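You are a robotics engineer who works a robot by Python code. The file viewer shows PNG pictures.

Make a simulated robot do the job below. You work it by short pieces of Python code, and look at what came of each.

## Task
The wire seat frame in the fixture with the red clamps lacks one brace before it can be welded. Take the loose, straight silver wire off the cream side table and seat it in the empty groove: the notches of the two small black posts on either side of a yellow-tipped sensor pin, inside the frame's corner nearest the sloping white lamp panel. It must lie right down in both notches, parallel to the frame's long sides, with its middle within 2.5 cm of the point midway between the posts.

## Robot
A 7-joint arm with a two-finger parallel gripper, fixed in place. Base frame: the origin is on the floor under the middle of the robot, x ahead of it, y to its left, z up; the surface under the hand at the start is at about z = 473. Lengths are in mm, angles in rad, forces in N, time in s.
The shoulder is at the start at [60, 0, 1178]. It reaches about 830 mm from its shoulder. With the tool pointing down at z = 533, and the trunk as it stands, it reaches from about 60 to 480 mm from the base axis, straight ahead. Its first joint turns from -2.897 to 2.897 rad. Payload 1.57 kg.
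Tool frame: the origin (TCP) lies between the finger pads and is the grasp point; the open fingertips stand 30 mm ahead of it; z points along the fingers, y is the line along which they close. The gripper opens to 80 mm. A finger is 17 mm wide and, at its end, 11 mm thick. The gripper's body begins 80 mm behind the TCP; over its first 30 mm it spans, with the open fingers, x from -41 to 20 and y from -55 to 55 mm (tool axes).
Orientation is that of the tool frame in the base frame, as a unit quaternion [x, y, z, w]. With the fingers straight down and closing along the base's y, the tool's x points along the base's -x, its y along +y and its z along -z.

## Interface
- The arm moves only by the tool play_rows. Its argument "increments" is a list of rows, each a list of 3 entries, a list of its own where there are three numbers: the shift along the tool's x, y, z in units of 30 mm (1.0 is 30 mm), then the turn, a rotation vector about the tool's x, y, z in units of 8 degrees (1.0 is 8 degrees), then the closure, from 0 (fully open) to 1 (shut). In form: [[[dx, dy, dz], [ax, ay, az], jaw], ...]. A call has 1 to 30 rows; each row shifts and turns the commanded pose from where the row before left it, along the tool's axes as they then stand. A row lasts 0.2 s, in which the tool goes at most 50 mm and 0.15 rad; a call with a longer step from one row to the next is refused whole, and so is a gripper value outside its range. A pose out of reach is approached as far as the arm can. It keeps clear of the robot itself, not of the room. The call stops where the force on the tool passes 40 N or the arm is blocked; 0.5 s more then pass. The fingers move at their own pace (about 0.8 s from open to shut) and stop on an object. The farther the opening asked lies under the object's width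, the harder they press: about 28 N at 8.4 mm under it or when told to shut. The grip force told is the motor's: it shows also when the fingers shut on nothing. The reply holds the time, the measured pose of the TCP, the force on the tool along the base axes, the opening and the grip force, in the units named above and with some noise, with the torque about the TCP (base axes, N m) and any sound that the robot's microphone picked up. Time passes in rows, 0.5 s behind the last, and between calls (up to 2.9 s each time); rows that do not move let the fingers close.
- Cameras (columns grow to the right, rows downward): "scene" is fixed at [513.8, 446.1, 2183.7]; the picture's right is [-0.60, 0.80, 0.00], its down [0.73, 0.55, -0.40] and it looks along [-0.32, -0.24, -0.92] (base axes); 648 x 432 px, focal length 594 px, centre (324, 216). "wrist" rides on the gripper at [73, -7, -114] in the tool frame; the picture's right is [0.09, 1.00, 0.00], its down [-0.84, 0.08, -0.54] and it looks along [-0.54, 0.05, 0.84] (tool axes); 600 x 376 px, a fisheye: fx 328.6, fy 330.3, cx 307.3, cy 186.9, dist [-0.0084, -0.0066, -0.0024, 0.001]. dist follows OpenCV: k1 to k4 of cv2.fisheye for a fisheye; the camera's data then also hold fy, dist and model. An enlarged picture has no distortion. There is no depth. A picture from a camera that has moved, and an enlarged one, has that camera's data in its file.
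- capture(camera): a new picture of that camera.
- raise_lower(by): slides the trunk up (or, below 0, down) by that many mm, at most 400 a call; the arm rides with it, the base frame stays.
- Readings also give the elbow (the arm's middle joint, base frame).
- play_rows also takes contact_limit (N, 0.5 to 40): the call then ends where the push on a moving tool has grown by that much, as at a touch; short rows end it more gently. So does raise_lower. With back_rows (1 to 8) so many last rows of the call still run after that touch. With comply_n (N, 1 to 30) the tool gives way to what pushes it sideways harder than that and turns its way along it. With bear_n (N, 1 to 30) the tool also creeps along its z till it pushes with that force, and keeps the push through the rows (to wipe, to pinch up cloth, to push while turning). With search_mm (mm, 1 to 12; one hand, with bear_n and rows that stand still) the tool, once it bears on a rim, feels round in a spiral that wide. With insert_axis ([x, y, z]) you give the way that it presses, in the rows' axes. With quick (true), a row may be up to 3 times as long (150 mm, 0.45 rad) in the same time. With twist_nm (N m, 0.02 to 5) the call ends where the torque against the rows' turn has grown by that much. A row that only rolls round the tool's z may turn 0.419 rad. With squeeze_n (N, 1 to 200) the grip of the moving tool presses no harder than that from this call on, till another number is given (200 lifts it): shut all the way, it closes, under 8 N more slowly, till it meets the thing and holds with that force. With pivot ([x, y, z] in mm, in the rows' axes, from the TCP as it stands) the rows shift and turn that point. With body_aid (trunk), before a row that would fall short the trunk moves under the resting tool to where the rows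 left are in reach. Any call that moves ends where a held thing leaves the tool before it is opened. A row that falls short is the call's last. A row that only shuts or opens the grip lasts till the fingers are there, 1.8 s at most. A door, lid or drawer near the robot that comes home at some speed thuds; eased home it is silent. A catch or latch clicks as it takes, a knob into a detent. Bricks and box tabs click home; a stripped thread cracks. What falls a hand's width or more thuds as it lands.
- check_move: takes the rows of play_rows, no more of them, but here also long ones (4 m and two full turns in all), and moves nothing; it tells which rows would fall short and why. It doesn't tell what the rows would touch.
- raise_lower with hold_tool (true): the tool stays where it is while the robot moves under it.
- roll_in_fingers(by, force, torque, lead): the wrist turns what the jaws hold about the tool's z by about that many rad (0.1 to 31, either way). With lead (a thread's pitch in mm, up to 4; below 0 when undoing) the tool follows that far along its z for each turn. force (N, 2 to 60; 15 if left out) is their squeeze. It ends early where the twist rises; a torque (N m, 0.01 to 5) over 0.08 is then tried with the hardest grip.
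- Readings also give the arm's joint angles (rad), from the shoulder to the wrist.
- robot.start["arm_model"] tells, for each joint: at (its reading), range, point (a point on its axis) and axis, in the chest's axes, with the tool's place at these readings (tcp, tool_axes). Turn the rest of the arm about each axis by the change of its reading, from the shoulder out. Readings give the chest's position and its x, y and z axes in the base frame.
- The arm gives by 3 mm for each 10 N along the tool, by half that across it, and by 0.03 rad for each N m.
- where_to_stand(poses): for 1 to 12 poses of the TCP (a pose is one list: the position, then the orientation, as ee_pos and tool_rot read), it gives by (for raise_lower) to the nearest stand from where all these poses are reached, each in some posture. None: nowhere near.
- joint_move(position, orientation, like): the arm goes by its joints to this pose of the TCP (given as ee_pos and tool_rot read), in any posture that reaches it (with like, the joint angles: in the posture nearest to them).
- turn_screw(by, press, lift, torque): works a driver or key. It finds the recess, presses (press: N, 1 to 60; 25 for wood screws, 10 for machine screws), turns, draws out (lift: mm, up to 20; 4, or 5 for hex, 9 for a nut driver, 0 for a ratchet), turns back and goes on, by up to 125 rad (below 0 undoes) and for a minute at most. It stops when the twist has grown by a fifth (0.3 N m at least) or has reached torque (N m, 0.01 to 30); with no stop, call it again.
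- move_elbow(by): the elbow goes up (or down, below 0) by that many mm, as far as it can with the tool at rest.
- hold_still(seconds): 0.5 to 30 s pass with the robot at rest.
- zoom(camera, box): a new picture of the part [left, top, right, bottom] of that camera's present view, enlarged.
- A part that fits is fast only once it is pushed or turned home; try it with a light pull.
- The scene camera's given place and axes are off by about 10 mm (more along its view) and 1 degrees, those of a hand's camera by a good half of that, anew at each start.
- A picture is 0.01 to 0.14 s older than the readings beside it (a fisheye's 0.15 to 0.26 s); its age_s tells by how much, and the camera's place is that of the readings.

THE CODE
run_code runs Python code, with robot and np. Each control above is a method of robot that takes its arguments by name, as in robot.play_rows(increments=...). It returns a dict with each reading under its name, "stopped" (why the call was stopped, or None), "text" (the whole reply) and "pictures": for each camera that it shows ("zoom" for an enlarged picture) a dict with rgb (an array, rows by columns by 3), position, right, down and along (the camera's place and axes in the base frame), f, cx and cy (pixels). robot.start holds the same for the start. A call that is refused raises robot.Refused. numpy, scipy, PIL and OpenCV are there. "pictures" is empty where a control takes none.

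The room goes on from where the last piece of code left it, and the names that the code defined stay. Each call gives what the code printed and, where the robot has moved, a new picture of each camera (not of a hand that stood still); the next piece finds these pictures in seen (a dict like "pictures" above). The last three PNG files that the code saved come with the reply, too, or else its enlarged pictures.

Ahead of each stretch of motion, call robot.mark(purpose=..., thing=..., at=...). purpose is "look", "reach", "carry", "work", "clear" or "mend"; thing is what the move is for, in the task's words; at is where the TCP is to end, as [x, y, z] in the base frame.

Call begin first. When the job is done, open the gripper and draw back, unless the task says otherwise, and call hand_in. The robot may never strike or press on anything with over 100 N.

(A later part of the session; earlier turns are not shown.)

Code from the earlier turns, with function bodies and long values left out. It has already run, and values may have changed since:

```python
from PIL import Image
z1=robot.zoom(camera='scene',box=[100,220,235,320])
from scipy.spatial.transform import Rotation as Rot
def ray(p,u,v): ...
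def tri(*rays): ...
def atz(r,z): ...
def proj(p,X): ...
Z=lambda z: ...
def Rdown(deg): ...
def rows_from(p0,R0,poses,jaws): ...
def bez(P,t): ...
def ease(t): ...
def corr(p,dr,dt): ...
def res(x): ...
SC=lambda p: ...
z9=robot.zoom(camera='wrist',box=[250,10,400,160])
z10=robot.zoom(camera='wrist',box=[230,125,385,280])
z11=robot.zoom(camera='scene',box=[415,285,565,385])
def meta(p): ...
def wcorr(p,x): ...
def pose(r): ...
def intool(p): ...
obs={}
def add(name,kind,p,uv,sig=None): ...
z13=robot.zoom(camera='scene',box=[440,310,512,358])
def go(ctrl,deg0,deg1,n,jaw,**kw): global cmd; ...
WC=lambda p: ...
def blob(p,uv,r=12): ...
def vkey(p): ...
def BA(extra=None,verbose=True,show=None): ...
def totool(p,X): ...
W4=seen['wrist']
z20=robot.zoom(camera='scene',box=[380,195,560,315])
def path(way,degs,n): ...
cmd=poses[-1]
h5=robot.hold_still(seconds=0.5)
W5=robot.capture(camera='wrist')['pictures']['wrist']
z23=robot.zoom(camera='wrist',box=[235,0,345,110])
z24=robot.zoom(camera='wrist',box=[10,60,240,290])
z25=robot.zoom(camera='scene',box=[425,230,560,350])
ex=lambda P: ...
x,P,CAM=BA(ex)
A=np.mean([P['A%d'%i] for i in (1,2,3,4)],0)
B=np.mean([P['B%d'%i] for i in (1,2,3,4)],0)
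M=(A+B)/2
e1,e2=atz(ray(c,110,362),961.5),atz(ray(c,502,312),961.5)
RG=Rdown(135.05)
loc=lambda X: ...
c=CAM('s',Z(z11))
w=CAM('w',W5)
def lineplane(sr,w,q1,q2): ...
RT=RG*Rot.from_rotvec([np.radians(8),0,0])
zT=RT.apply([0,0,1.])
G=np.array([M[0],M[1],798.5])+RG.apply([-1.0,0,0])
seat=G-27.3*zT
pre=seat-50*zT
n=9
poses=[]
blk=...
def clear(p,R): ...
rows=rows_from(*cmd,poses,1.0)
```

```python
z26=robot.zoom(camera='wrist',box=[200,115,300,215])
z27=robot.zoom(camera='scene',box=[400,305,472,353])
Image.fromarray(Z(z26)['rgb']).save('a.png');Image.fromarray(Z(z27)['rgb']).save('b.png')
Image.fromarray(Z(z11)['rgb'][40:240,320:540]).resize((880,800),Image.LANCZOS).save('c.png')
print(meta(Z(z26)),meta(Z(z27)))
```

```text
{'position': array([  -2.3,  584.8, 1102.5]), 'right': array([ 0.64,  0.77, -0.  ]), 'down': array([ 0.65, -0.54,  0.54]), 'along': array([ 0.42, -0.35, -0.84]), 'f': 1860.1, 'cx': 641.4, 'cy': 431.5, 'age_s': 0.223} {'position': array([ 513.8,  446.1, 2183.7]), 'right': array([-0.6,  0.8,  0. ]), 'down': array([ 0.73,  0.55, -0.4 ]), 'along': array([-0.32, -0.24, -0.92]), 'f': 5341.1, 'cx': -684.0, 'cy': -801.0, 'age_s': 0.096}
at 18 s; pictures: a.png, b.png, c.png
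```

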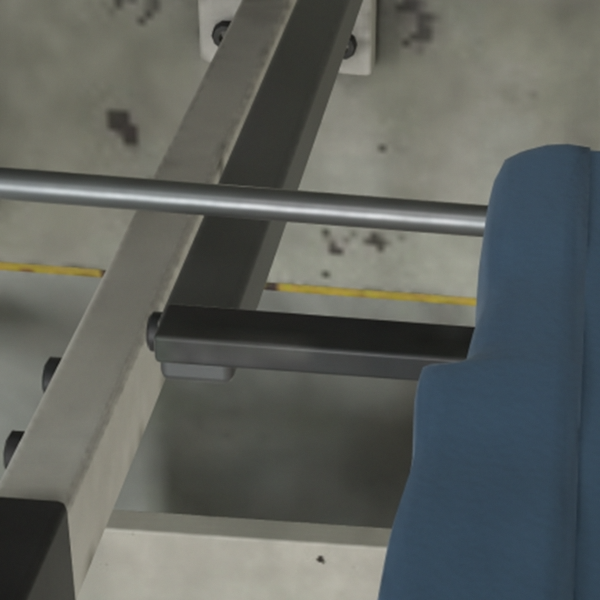

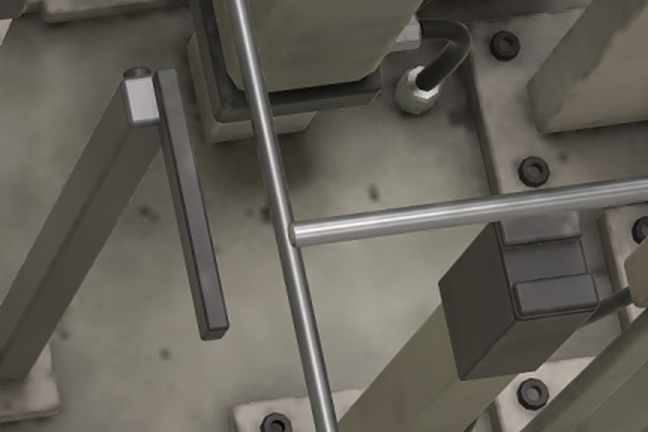

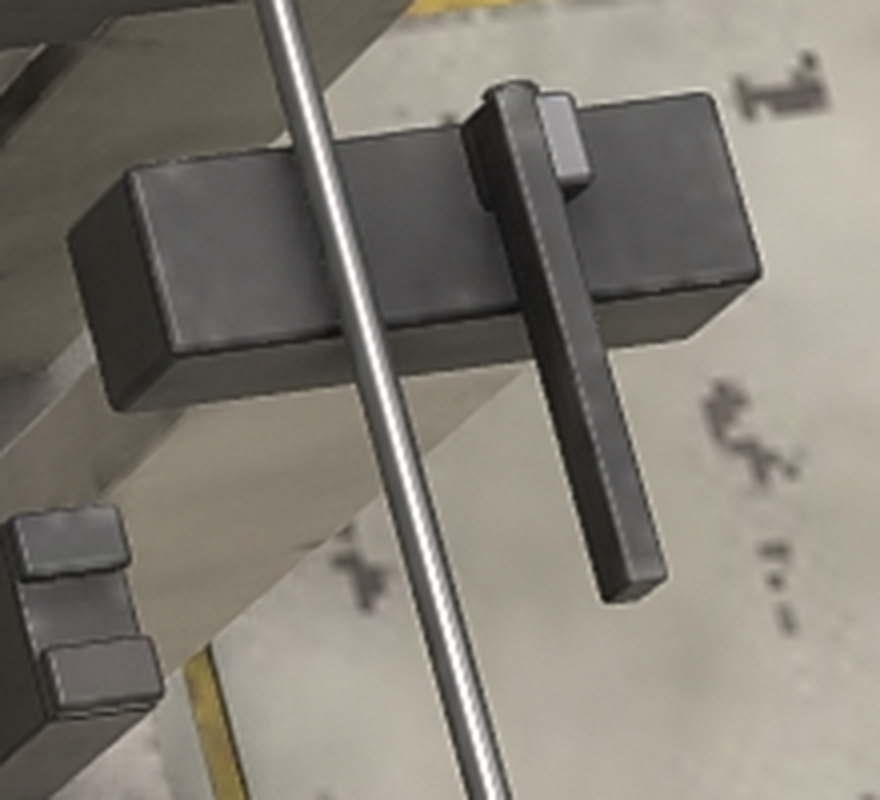

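```python
cs,cw=CAM('s',Z(z27)),CAM('w',Z(z26))
for p,q in [((175,69),(155,340)),((157,71),(156,361)),((133,126),(228,380)),((122,81),(163,376))]:
    X,e=tri(ray(cs,*p),ray(cw,*q));print(loc(X),e)
for zz in (799,801.7,804):
    print(zz,'left',loc(atz(ray(cw,160,340),zz)),loc(atz(ray(cw,440,358),zz)),loc(atz(ray(cw,410,378),zz)),'scene',loc(atz(ray(cs,175,69),zz)),loc(atz(ray(cs,229,326),zz)),loc(atz(ray(cs,209,329),zz)))
    print('   right',[loc(atz(ray(c,320+(u+.5)/4-.5,40+(v+.5)/4-.5),zz)) for u,v in [(497,100),(630,588),(538,92),(667,578)]])
print('len',np.linalg.norm(P['wn']-P['wf']),'ends in tool',totool(W4,P['wn']),totool(W4,P['wf']))
z28=robot.zoom(camera='scene',box=[500,295,572,343])
Image.fromarray(Z(z28)['rgb']).save('a.png')
im=Image.new('RGB',(1200,600));im.paste(Image.fromarray(Z(z1)['rgb'][60:110,115:165]).resize((600,600),Image.BICUBIC),(0,0));im.paste(Image.fromarray(Z(z1)['rgb'][340:390,375:425]).resize((600,600),Image.BICUBIC),(600,0));im.save('b.png')
im=Image.new('RGB',(1200,600));im.paste(Image.fromarray(Z(z9)['rgb'][95:155,218:278]).resize((600,600),Image.BICUBIC),(0,0));im.paste(Image.fromarray(Z(z10)['rgb'][495:555,207:267]).resize((600,600),Image.BICUBIC),(600,0));im.save('c.png')
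```

```text
[-128.26  -61.24    7.04] [0.3876340089295582, 0.3876340089295999]
[-133.    -61.4     6.65] [0.3586696758562587, 0.3586696758563886]
[-140.73  -49.65   -1.  ] [0.48075302307161333, 0.4807530230716808]
[-141.15  -62.06   -1.38] [0.4697068416677209, 0.46970684166766485]
799 left [-134.07  -63.04   -2.69] [-133.46  -10.07   -2.69] [-138.42  -15.66   -2.69] scene [-126.32  -63.24   -2.69] [-125.99    5.87   -2.69] [-131.32    5.95   -2.69]
   right [array([115.25, -62.57,  -2.69]), array([114.91,   6.97,  -2.69]), array([121.24, -62.93,  -2.69]), array([120.32,   6.29,  -2.69])]
801.7 left [-132.45  -62.4     0.01] [-131.84   -9.89    0.01] [-136.76  -15.44    0.01] scene [-126.86  -62.57    0.01] [-126.54    6.4     0.01] [-131.85    6.48    0.01]
   right [array([114.24, -61.91,   0.01]), array([113.9 ,   7.5 ,   0.01]), array([120.22, -62.27,   0.01]), array([119.3 ,   6.82,   0.01])]
804 left [-131.07  -61.85    2.31] [-130.47   -9.74    2.31] [-135.35  -15.25    2.31] scene [-127.33  -62.      2.31] [-127.      6.86    2.31] [-132.3     6.93    2.31]
   right [array([113.37, -61.34,   2.31]), array([113.04,   7.95,   2.31]), array([119.34, -61.7 ,   2.31]), array([118.42,   7.27,   2.31])]
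len 236.1256200794151 ends in tool [118.89  -0.27  26.69] [-117.23    1.16   26.78]
at 18 s; pictures: a.png, b.png, c.png
```

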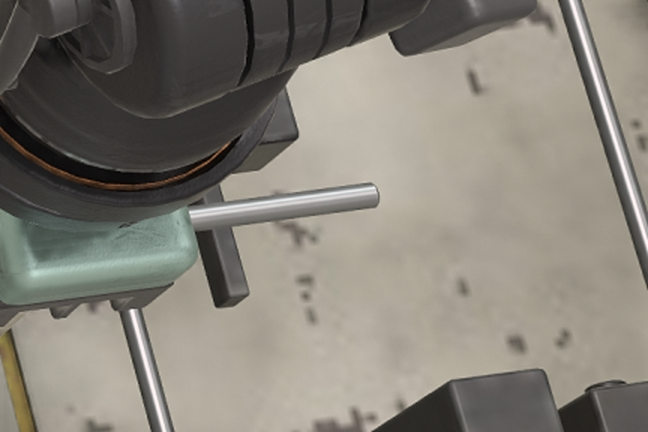

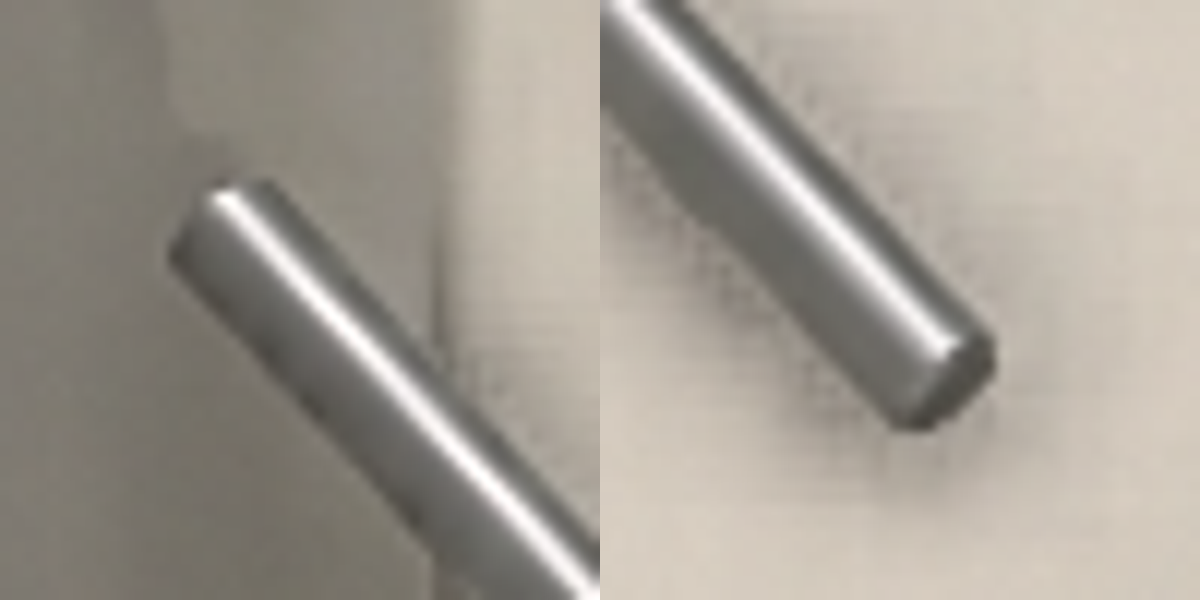

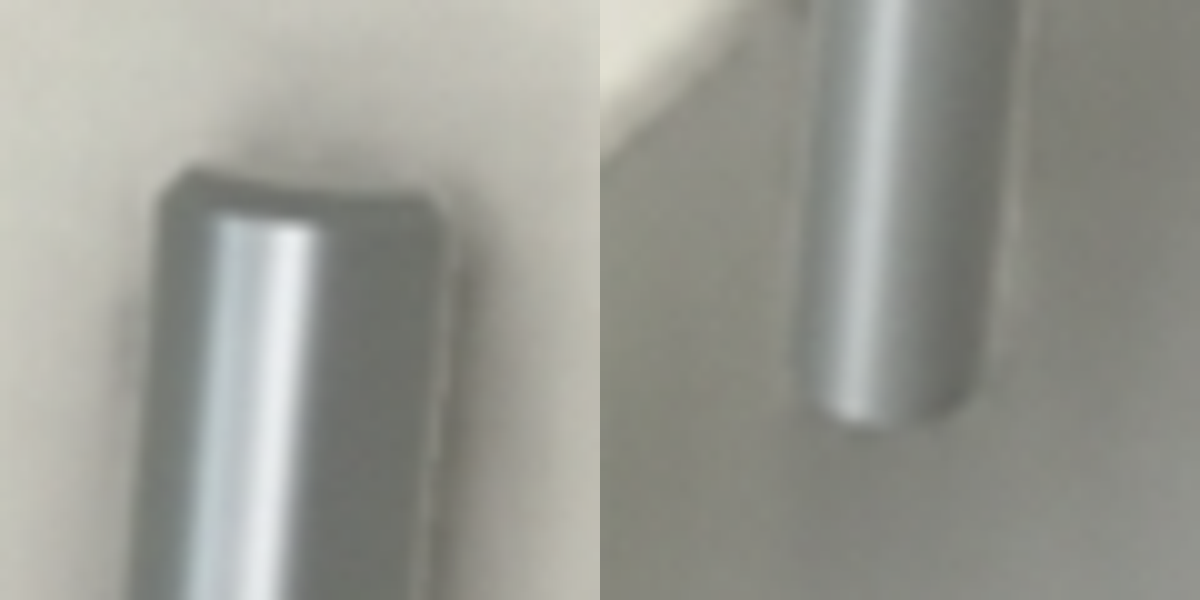

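```python
def fromtool(p,Xt):
    q=CAM('w',p);t=wcorr(intool(p),x[6:12]);cc=np.array([t['right'],t['down'],t['along']])@(np.array(Xt,float)-t['position'])
    return q['position']+np.c_[q['right'],q['down'],q['along']]@cc
wm=fromtool(W5,[0,0,26.8]);print('grip point',wm,loc(wm),h5['ee_pos'],loc(cmd[0]))
def crop(p,u,v,r=30,s=10): return Image.fromarray(p['rgb'][v-r:v+r,u-r:u+r]).resize((2*r*s,2*r*s),Image.BICUBIC)
def pair(fn,*ims):
    im=Image.new('RGB',(sum(i.width for i in ims),ims[0].height));o=0
    for i in ims: im.paste(i,(o,0));o+=i.width
    im.save(fn)
pair('a.png',crop(Z(z27),295,235),crop(Z(z28),375,195))
pair('b.png',crop(Z(z27),215,325),crop(Z(z28),232,290))
e1=atz(ray(CAM('s',Z(z27)),292,235),wm[2]);e2=atz(ray(CAM('s',Z(z28)),377,195),wm[2]);print(loc(e1),loc(e2),np.linalg.norm(e1-e2),loc((e1+e2)/2))
print(loc(atz(ray(CAM('s',Z(z28)),228,297),808.5)),loc(atz(ray(CAM('s',Z(z27)),229,326),808.5)))
```

```text
grip point [ 54.72 537.65 961.94] [-24.22  19.12 160.25] [55.2, 538.5, 989.3] [-24.17  19.57 188.31]
[-140.02   19.11  160.25] [ 94.89  19.56 160.25] 234.90959115722234 [-22.57  19.34 160.25]
[111.23   8.32   6.81] [-127.9     7.74    6.81]
at 18 s; pictures: a.png, b.png
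```

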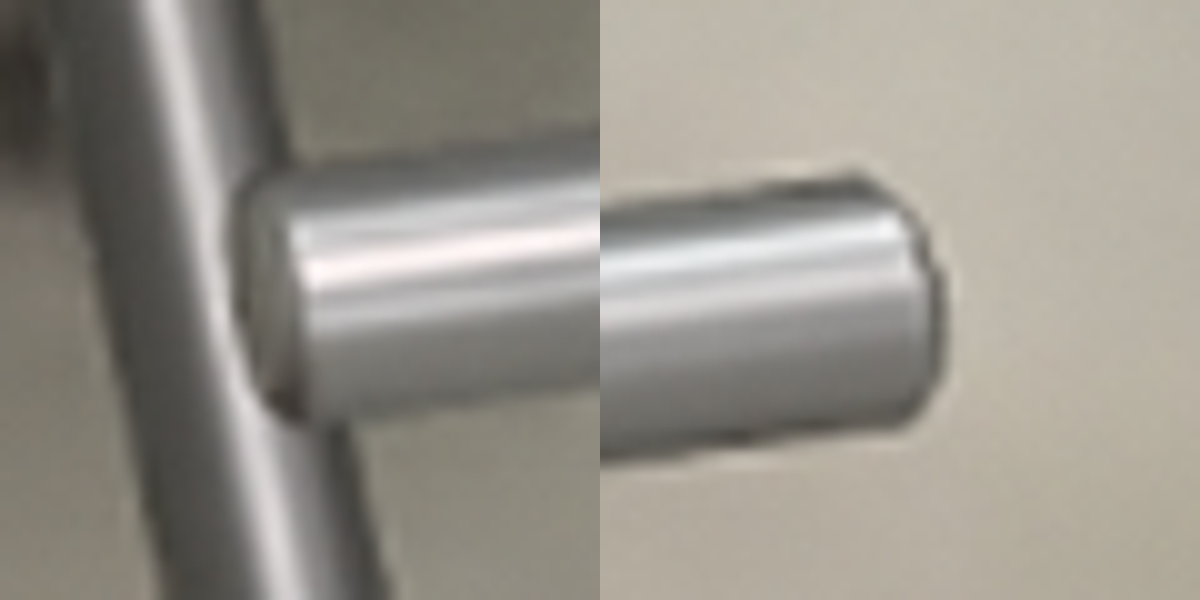

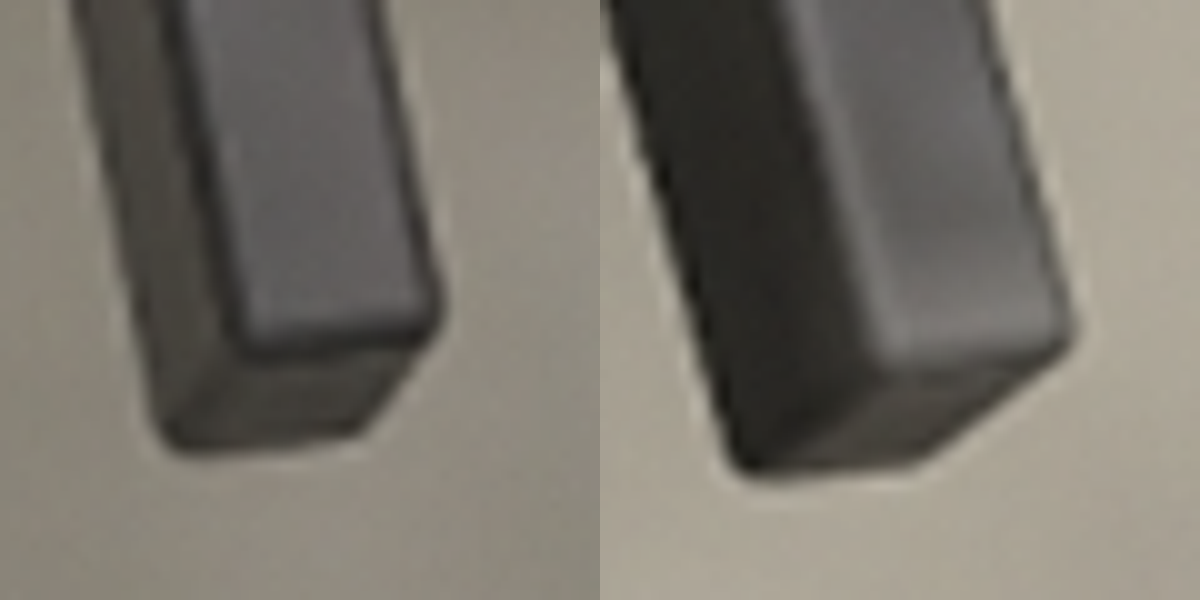

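```python
G=np.array([M[0],M[1],799.5])+RG.apply([-9.7,0,0])
seat=G-26.8*zT;pre=seat-46*zT+RG.apply([0,8,0]);print(seat,pre)
n=10;poses=[]
for i in range(n):
    t=ease((i+1)/n);s=min(1,t/0.5);s=s*s*(3-2*s)*0.5+0.5*(1-(1-s)**2)
    top=pre-zT*((cmd[0][2]-pre[2])/-zT[2]);line=top*(1-t)+pre*t
    poses.append((line+(cmd[0]-top)*(1-s),RG*Rot.from_rotvec([np.radians(8*s),0,0])))
print([round(clear(*q)) for q in poses],clear(seat,RT))
rows=rows_from(*cmd,poses,1.0)
ck=robot.check_move(increments=rows+rows_from(*poses[-1],[(seat-[0,0,5],RT)],1.0))['text'];print(ck)
if ck.startswith('every') and min(clear(*q) for q in poses)>12:
    robot.mark(purpose='carry',thing='loose silver wire',at=seat.tolist())
    r6=robot.play_rows(increments=rows);print(r6['text']);cmd=poses[-1]
    z29=robot.zoom(camera='scene',box=[400,230,580,350])
```

```text
[ 33.57 537.01 826.04] [ 43.74 547.21 871.59]
[32, 24, 17, 17, 18, 16, 16, 16, 16, 16] 13.604557992786637
every row is in reach
t: 20.3
ee_pos: [42.1, 547.5, 871.2]
tool_rot: [0.38, 0.922, -0.062, -0.025]
contact_force: [-0.4, -0.3, -0.3]
ft_torque: [-0.01, 0.01, -0.02]
opening: 4.9
gripper_force: 27.9
joint angles: [-1.977, 1.417, 1.58, 0.817, -1.415, -1.585, 1.936]
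elbow: [-31.1, 283.9, 1132.9]
joints allow a turn about the tool's z of: [1.047, -4.887]
trunk travel left (down, up): [-553.0, 437.0]
chest position: [0.2, -0.0, 1178.8]
chest axes: [[1.0, 0.0, 0.0], [0.0, 1.0, -0.0001], [0.0, 0.0001, 1.0]]
at 20 s; pictures: scene, wrist, 070_zoom.png
```

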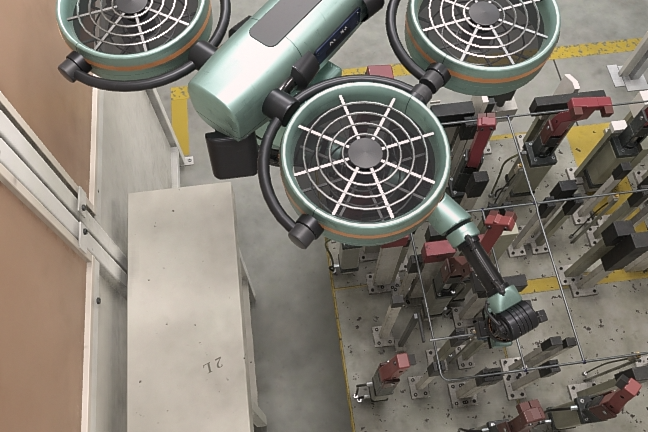

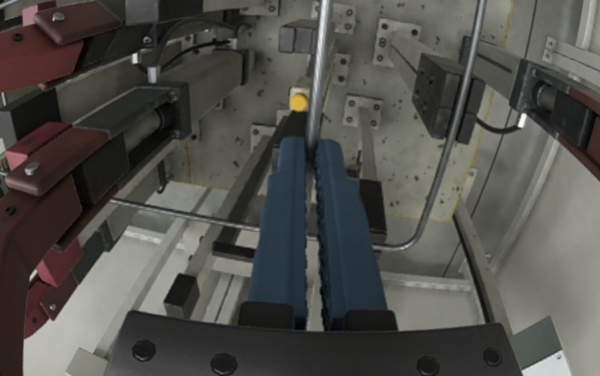

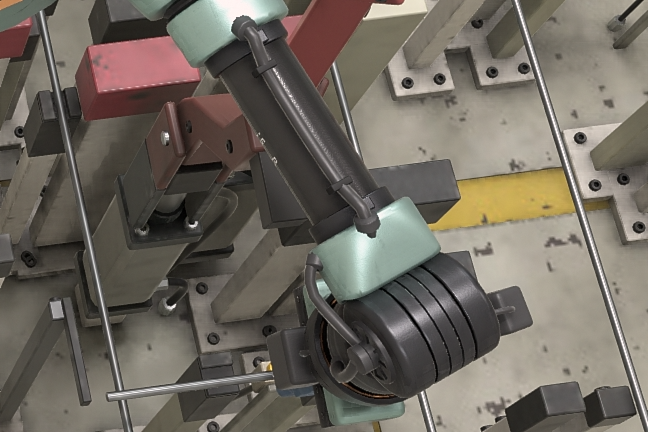

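```python
robot.mark(purpose='carry',thing='loose silver wire',at=seat.tolist())
r7=robot.move_elbow(by=50);print(r7['text'])
W6=robot.capture(camera='wrist')['pictures']['wrist']
z30=robot.zoom(camera='wrist',box=[240,5,380,145])
z31=robot.zoom(camera='wrist',box=[190,185,290,285])
z32=robot.zoom(camera='scene',box=[400,305,472,353])
print(meta(Z(z30)))
```

```text
t: 21.4
ee_pos: [41.9, 548.6, 873.0]
tool_rot: [0.382, 0.922, -0.062, -0.026]
contact_force: [0.3, 0.3, -0.4]
ft_torque: [-0.04, -0.02, 0.02]
opening: 4.9
gripper_force: 27.9
joint angles: [-1.925, 1.604, 2.03, 0.806, -1.869, -1.395, 1.953]
elbow: [-19.9, 292.0, 1176.0]
trunk travel left (down, up): [-553.0, 437.0]
chest position: [0.2, -0.1, 1178.7]
chest axes: [[1.0, 0.0, 0.0], [0.0, 1.0, 0.0], [0.0, 0.0, 1.0]]
{'position': array([ -2.6, 606.2, 986.3]), 'right': array([ 0.63,  0.76, -0.14]), 'down': array([ 0.7 , -0.49,  0.52]), 'along': array([ 0.33, -0.43, -0.84]), 'f': 1195.9, 'cx': 288.1, 'cy': 752.1, 'age_s': 0.201}
at 21 s; pictures: scene, wrist, 074_zoom.png, 075_zoom.png, 076_zoom.png
```

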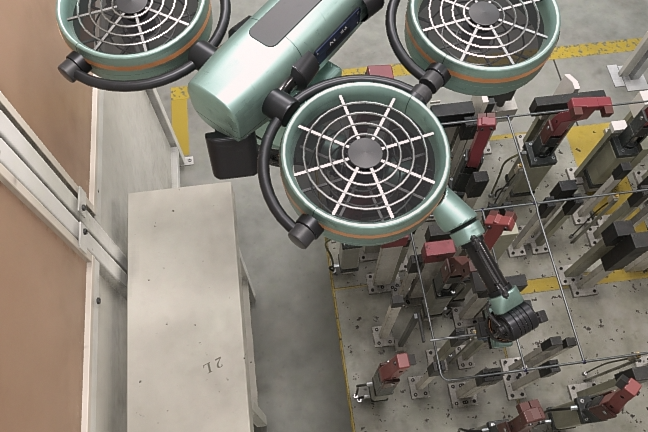

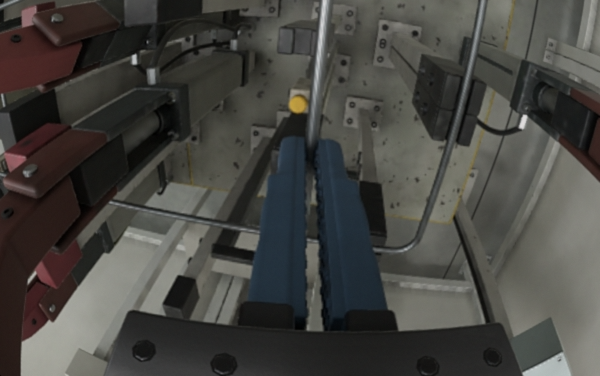

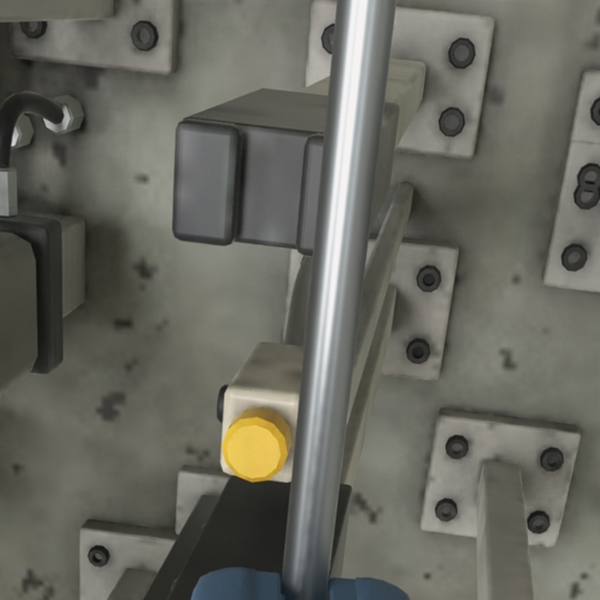

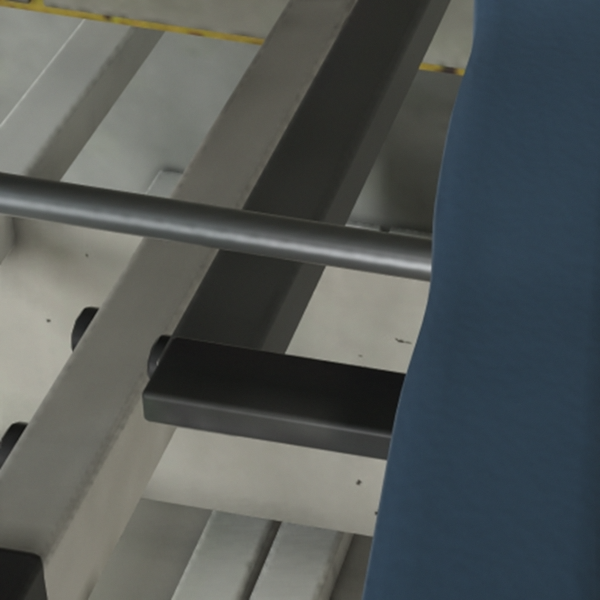

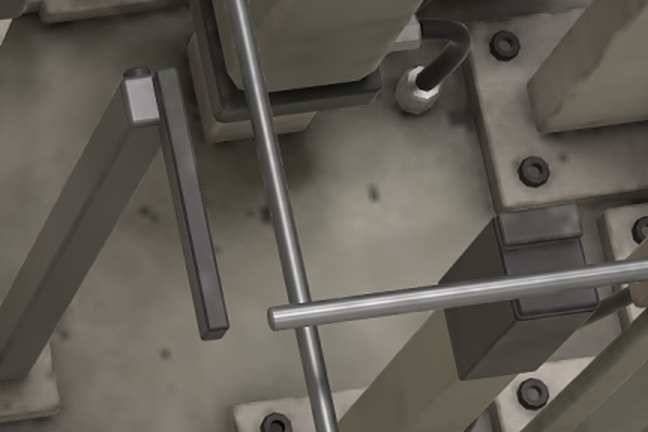

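```python
add('B1','w',Z(z30),(172,238));add('B2','w',Z(z30),(177,118));add('pin','w',Z(z30),(255,450))
for nm,p,q in [('q1',(416,11),(461,52)),('q2',(410,82),(451,121)),('q3',(396,246),(429,278)),('q4',(389,324),(418,351)),('q5',(63,563),(98,556)),('n1',(290,114),(233,245)),('n2',(296,15),(241,125)),('n3',(342,120),(298,253)),('n4',(349,20),(306,135))]:
    add(nm,'w',Z(z23),p);add(nm,'w',Z(z30),q)
add('s1','s',Z(z27),(175,69));add('s1','w',Z(z26),(155,340));add('s1','w',Z(z31),(143,395))
add('s2','s',Z(z27),(157,71));add('s2','w',Z(z26),(156,361));add('s2','w',Z(z31),(143,420))
x,P,CAM=BA(ex,verbose=False)
A=np.mean([P['A%d'%i] for i in (1,2,3,4)],0);B=np.mean([P['B%d'%i] for i in (1,2,3,4)],0);M=(A+B)/2
print(M,np.degrees(np.arctan2(*(B-A)[[1,0]])),np.degrees(x[6:9]),x[9:12])
for k in ('B1','B2','B3','B4','n1','n2','n3','n4','pin','s1','s2'): print(k,loc(P[k]),[np.round(proj(CAM(kk,p),P[k])-uv,1).tolist() for kk,p,uv,s in obs[k]])
wm=fromtool(W6,[0,0,26.8]);print('grip point',loc(wm),'cmd',loc(cmd[0]+26.8*zT),'ends',loc(fromtool(W6,[-116.2,0,26.8])),loc(fromtool(W6,[118.7,0,26.8])))
print('scene',loc(atz(ray(CAM('s',Z(z32)),271,319),wm[2])),loc(atz(ray(CAM('s',Z(z32)),640,270.5),wm[2])))
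t=wcorr(intool(Z(z30)),x[6:12])
for uv in [(365.5,10),(337,300),(311,550)]: print(atz(ray(t,*uv),26.8))
pair('a.png',crop(Z(z30),270,180,90,4),crop(Z(z30),270,450,90,4))
```

```text
[ 24.16 541.48 802.95] 135.1408380547746 [0.06 0.32 0.33] [-2.33  1.56 -2.76]
B1 [ 32.   -13.6    0.06] [[-3.5, -0.7], [-0.0, 0.1], [0.3, -0.4]]
B2 [ 47.62 -13.56  -0.02] [[-0.7, -1.2], [0.4, -2.1], [-0.0, 0.9]]
B3 [47.65 13.46 -0.  ] [[1.5, 0.7], [-0.3, 0.2]]
B4 [32.11 13.45  0.03] [[-0.5, 1.5], [-0.3, -0.2]]
n1 [32.18 -4.4   0.87] [[0.5, 0.5], [-0.3, -0.3]]
n2 [47.58 -4.55 -1.3 ] [[-0.9, -1.3], [0.5, 0.7]]
n3 [31.99  5.1  -0.18] [[1.0, 0.7], [-0.5, -0.4]]
n4 [47.56  5.    1.25] [[-0.3, -0.3], [0.1, 0.2]]
pin [-0.24  0.3  -6.16] [[0.9, -0.1], [0.2, 1.1], [-0.1, -0.5]]
s1 [-128.13  -61.4     6.45] [[-0.5, -1.4], [0.5, -0.5], [0.1, 0.3]]
s2 [-132.68  -61.5     6.83] [[0.7, -1.9], [-0.3, 0.8], [0.7, -0.3]]
grip point [-8.83 14.58 42.68] cmd [-9.82 14.16 42.1 ] ends [-125.02   14.59   42.63] [109.86  14.57  42.73]
scene [-124.34   14.45   42.68] [-29.2   14.75  42.68]
[72.15 -0.17 26.8 ]
[43.71  0.12 26.8 ]
[12.79  0.25 26.8 ]
at 21 s; pictures: a.png
```

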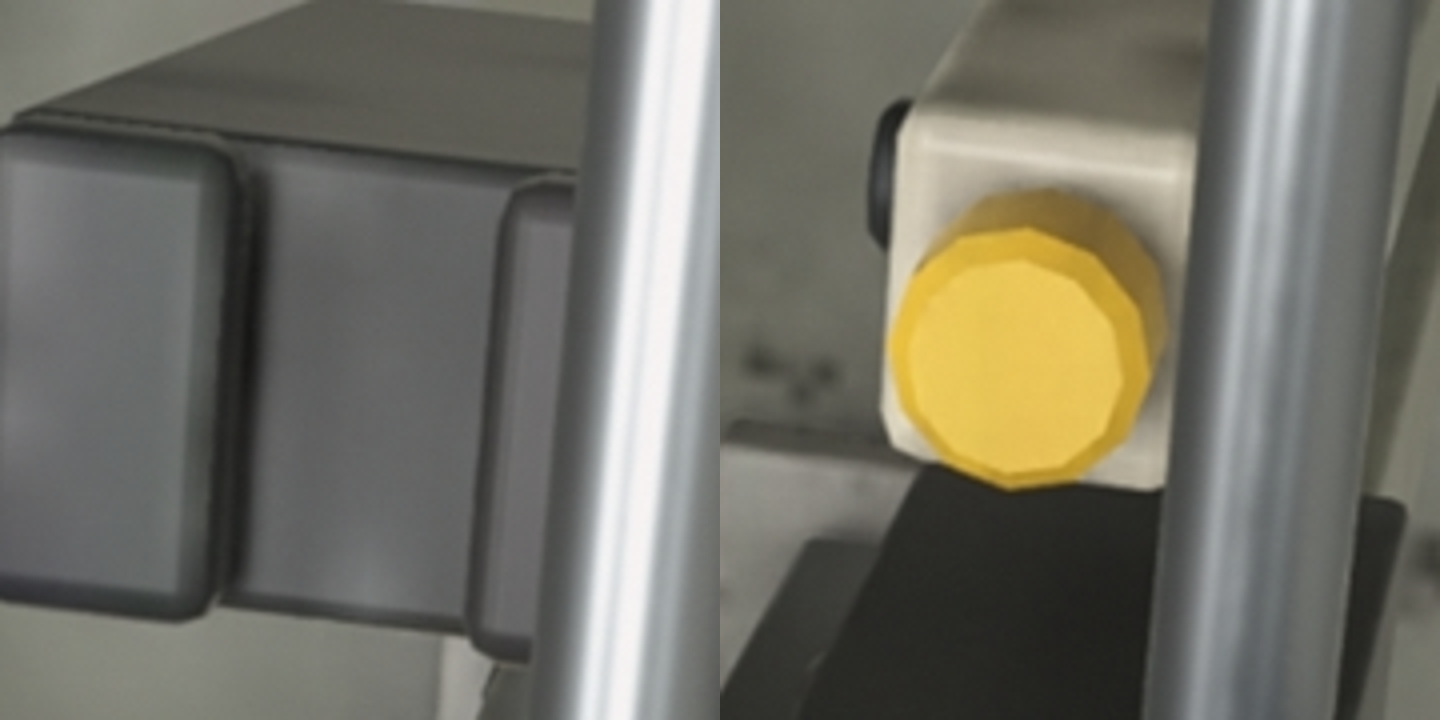

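```python
def shift(ctrl,n,jaw=1.0,**kw):
    global cmd
    pts=[cmd[0]]+[cmd[0]+RG.apply(d) for d in ctrl]
    poses=[(bez(pts,ease((i+1)/n)),cmd[1]) for i in range(n)]
    rows=rows_from(*cmd,poses,jaw)+[[[0,0,0],[0,0,0],float(np.ravel(jaw)[-1])]]
    print([round(clear(*q)) for q in poses])
    r=robot.play_rows(increments=rows,**kw);print(r['text']);cmd=poses[-1];return r
robot.mark(purpose='carry',thing='loose silver wire',at=[34.3,536.3,828])
r8=shift([[-0.8,-9,14],[-1.1,-14.4,29.7]],5)
W7=robot.capture(camera='wrist')['pictures']['wrist']
z33=robot.zoom(camera='wrist',box=[240,15,390,165])
z34=robot.zoom(camera='wrist',box=[200,205,350,325])
z35=robot.zoom(camera='scene',box=[400,305,472,353])
```

```text
[14, 11, 8, 7, 6]
t: 22.7
ee_pos: [34.5, 536.6, 843.3]
tool_rot: [0.382, 0.922, -0.063, -0.026]
contact_force: [-0.2, -0.2, 0.1]
ft_torque: [0.0, 0.0, -0.01]
opening: 4.9
gripper_force: 27.9
joint angles: [-1.944, 1.614, 2.166, 0.874, -1.96, -1.283, 1.944]
elbow: [-26.8, 288.6, 1173.2]
joints allow a turn about the tool's z of: [1.047, -5.061]
trunk travel left (down, up): [-553.0, 437.0]
chest position: [0.2, -0.0, 1178.7]
chest axes: [[1.0, 0.0, 0.0], [0.0, 1.0, -0.0001], [0.0, 0.0001, 1.0]]
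at 23 s; pictures: scene, wrist, 080_zoom.png, 081_zoom.png, 082_zoom.png
```

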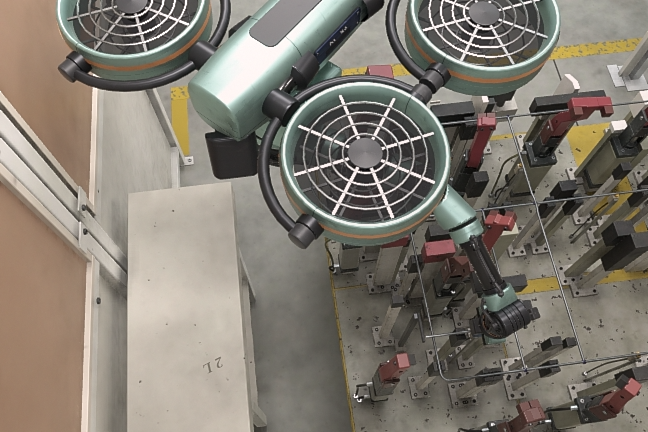

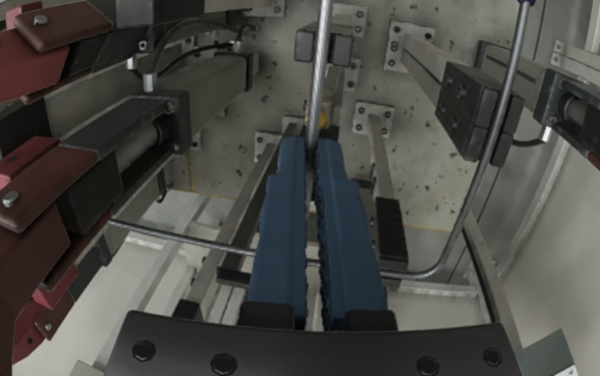

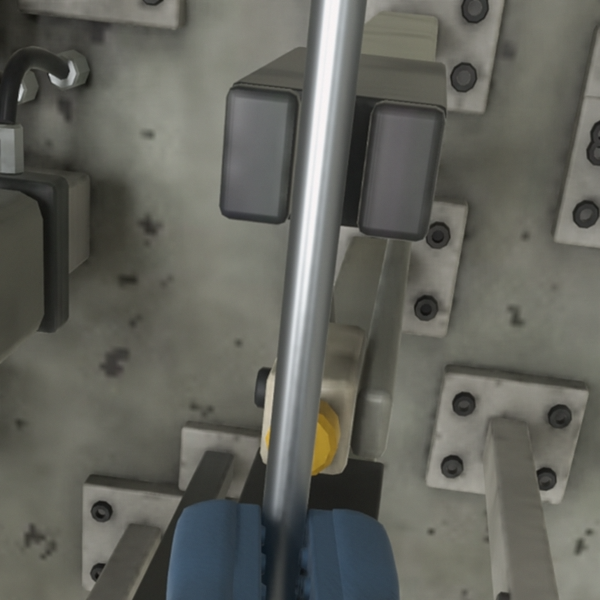

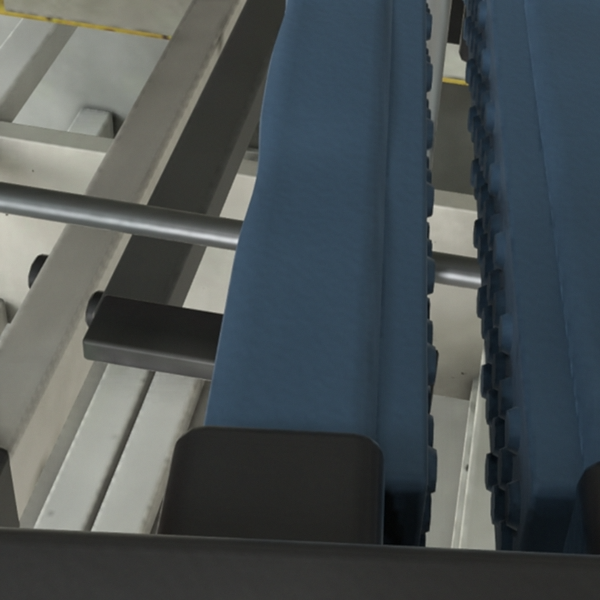

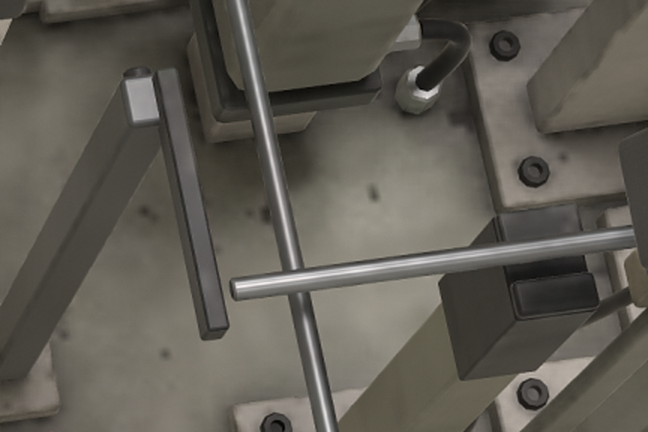

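```python
for nm,q in [('B1',(219,216)),('B2',(228,83)),('B3',(447,107)),('B4',(424,242)),('n1',(286,224)),('n2',(300,91)),('n3',(358,233)),('n4',(374,100)),('q1',(475,8)),('q2',(464,76)),('q3',(438,235)),('q4',(426,308)),('q5',(101,511)),('s1',(83,339)),('s2',(83,358))]: add(nm,'w',Z(z34 if nm[0]=='s' else z33),q)
ex2=lambda P:ex(P)+[(P[k][2]-P['B1'][2])/0.3 for k in ('n1','n2','n3','n4')]
x,P,CAM=BA(ex2,verbose=False)
A=np.mean([P['A%d'%i] for i in (1,2,3,4)],0);B=np.mean([P['B%d'%i] for i in (1,2,3,4)],0);M=(A+B)/2
print(M,np.degrees(np.arctan2(*(B-A)[[1,0]])),np.degrees(x[6:9]),x[9:12])
for k in ('B1','B2','B3','B4','n1','n2','n3','n4','pin','s1','s2'): print(k,loc(P[k]),[np.round(proj(CAM(kk,p),P[k])-uv,1).tolist() for kk,p,uv,s in obs[k]])
wm=fromtool(W7,[0,0,26.8]);print('grip point',loc(wm),'cmd',loc(cmd[0]+26.8*zT),'ends',loc(fromtool(W7,[-116.2,0,26.8])),loc(fromtool(W7,[118.7,0,26.8])))
print('scene',loc(atz(ray(CAM('s',Z(z35)),233,289),wm[2])),loc(atz(ray(CAM('s',Z(z35)),625,237),wm[2])), 'stop',loc(atz(ray(CAM('s',Z(z35)),229,326),P['s1'][2])))
print('wrist',[loc(atz(ray(CAM('w',Z(z33)),*uv),wm[2])) for uv in [(338,10),(308,300),(288,490)]])
print('far notch',[loc(atz(ray(CAM('w',Z(z23)),*uv),M[2])) for uv in [(270,510),(317,513)]])
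```

```text
[ 24.29 541.52 802.83] 135.07938371864273 [0.02 0.3  0.35] [-2.29  1.43 -2.76]
B1 [ 31.97 -13.63   0.08] [[-3.2, -0.9], [-0.2, 0.4], [0.1, 0.0], [0.2, -0.4]]
B2 [ 47.59 -13.59  -0.03] [[-0.4, -1.4], [0.2, -1.8], [-0.2, 0.5], [0.2, 0.3]]
B3 [47.75 13.65 -0.02] [[2.5, 1.3], [1.0, -0.3], [-0.6, 0.3]]
B4 [31.91 13.49  0.07] [[-0.7, 1.6], [-0.0, 1.2], [-0.1, -0.7]]
n1 [32.02 -4.63  0.1 ] [[-0.5, 1.2], [-0.5, -0.0], [0.7, -0.5]]
n2 [47.65 -4.49  0.07] [[-0.9, -1.6], [-0.1, 0.5], [0.5, 0.3]]
n3 [31.99  4.92  0.08] [[0.0, 0.8], [-1.0, -0.0], [0.8, -0.4]]
n4 [47.53  4.75  0.09] [[-1.5, -0.2], [0.3, -1.0], [0.3, 1.0]]
pin [-0.22  0.17 -6.62] [[0.9, -0.3], [-0.2, 0.8], [0.1, -0.3]]
s1 [-128.47  -61.75    4.96] [[-2.5, -1.0], [0.7, -2.4], [1.0, -1.2], [-0.7, 1.6]]
s2 [-132.92  -61.75    5.67] [[-0.7, -1.5], [0.1, -0.7], [1.4, -0.6], [-0.5, 0.6]]
grip point [-10.67   0.29  14.59] cmd [-10.85  -0.36  12.53] ends [-126.87    0.45   14.73] [108.02   0.12  14.44]
scene [-126.62   -0.07   14.59] [-23.19   0.12  14.59] stop [-127.65    7.28    4.96]
wrist [array([57.33,  0.1 , 14.59]), array([26.31,  0.26, 14.59]), array([ 1.03,  0.35, 14.59])]
far notch [array([-39.7 ,  -4.86,  -0.  ]), array([-39.46,   4.92,  -0.  ])]
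at 23 s; pictures: none, as the robot has not moved
```

```python
def trow(d,jaw=1.0): return [(cmd[1].inv().apply(RG.apply(d))/30).tolist(),[0,0,0],jaw]
rows=[trow([0.7,-0.1,2.5])]+[trow([0,0,2.0])]*4+[trow([0,0,0.9])]*13
robot.mark(purpose='carry',thing='loose silver wire',at=[34,536.5,827])
r9=robot.play_rows(increments=rows,contact_limit=3);print(r9['text'])
W8=robot.capture(camera='wrist')['pictures']['wrist']
z36=robot.zoom(camera='wrist',box=[240,15,390,165])
z37=robot.zoom(camera='scene',box=[400,305,481,359])
print(loc(fromtool(W8,[0,0,26.8])))
```

```text
t: 25.6
ee_pos: [31.2, 536.7, 829.3]
tool_rot: [0.382, 0.922, -0.062, -0.026]
contact_force: [0.6, 0.5, 0.5]
ft_torque: [0.0, 0.05, 0.06]
opening: 4.9
gripper_force: 28.3
joint angles: [-1.936, 1.58, 2.166, 0.843, -1.943, -1.272, 1.953]
elbow: [-23.5, 289.1, 1161.8]
joints allow a turn about the tool's z of: [1.047, -5.061]
trunk travel left (down, up): [-553.0, 437.0]
chest position: [0.2, -0.2, 1178.6]
chest axes: [[1.0, 0.0, 0.0], [0.0, 1.0, 0.0001], [0.0, -0.0001, 1.0]]
stopped in row 12: the force on the tool changed by as much as was asked; the commanded pose now lies on the row's line, as far along as the tool got
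[-8.77 -1.39 -0.59]
at 26 s; pictures: scene, wrist, 086_zoom.png, 087_zoom.png
```

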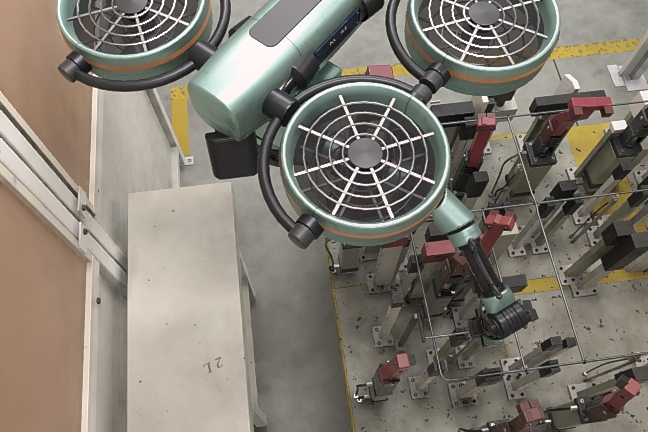

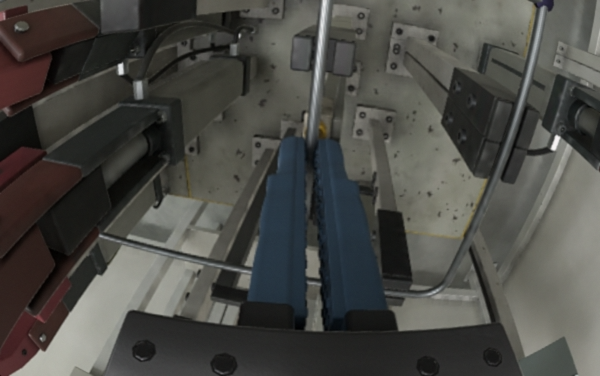

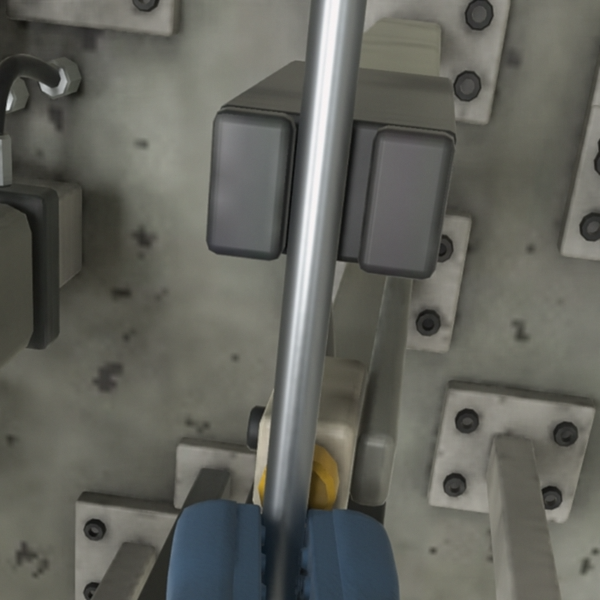

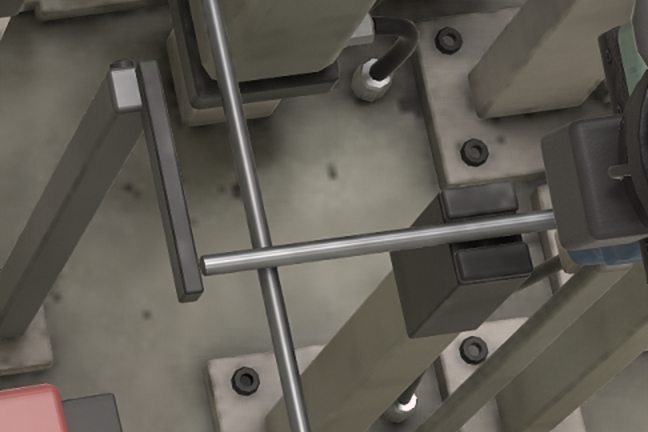

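```python
for nm,q in [('B1',(205,251)),('B2',(215,107)),('B3',(457,133)),('B4',(432,280)),('n1',(278,261)),('n2',(295,116)),('n3',(360,270)),('n4',(376,125)),('q1',(479,14)),('q2',(468,86)),('q4',(428,323)),('q5',(94,530))]: add(nm,'w',Z(z36),q)
x,P,CAM=BA(ex2,verbose=False)
A=np.mean([P['A%d'%i] for i in (1,2,3,4)],0);B=np.mean([P['B%d'%i] for i in (1,2,3,4)],0);M=(A+B)/2
print(M)
wm=fromtool(W8,[0,0,26.8]);print('grip point',loc(wm),'ends',loc(fromtool(W8,[-116.2,0,26.8])),loc(fromtool(W8,[118.7,0,26.8])))
print('scene',loc(atz(ray(CAM('s',Z(z37)),203,266),wm[2])),loc(atz(ray(CAM('s',Z(z37)),545,220),wm[2])))
print({k:loc(P[k]) for k in ('n1','n3','pin')})
cw=CAM('w',Z(z36))
for dz in (-2,-3,-4,-5,-6): print(dz,loc(atz(ray(cw,349,261),M[2]+dz)),loc(atz(ray(cw,364,121),M[2]+dz)))
print('dia',np.linalg.norm(atz(ray(cw,281,300),wm[2])-atz(ray(cw,333,305),wm[2])))
z38=robot.zoom(camera='scene',box=[448,322,484,346])
pair('a.png',crop(Z(z36),330,190,130,4))
Image.fromarray(Z(z38)['rgb']).save('b.png')
pair('c.png',crop(Z(z13),170,220,70,5),crop(Z(z13),480,180,70,5))
```

```text
[ 24.21 541.62 803.68]
grip point [-9.65 -0.98 -1.89] ends [-125.84   -0.91   -1.81] [109.05  -1.04  -1.97]
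scene [-125.02   -0.93   -1.89] [-22.34  -0.93  -1.89]
{'n1': array([31.9 , -4.72,  0.12]), 'n3': array([31.92,  4.94,  0.1 ]), 'pin': array([-0.23,  0.16, -6.51])}
-2 [32.33  3.47 -2.  ] [47.67  3.2  -2.  ]
-3 [32.11  3.43 -3.  ] [47.56  3.16 -3.  ]
-4 [31.89  3.39 -4.  ] [47.45  3.12 -4.  ]
-5 [31.67  3.35 -5.  ] [47.34  3.07 -5.  ]
-6 [31.46  3.31 -6.  ] [47.23  3.03 -6.  ]
dia 6.464464690598789
at 26 s; pictures: a.png, b.png, c.png
```

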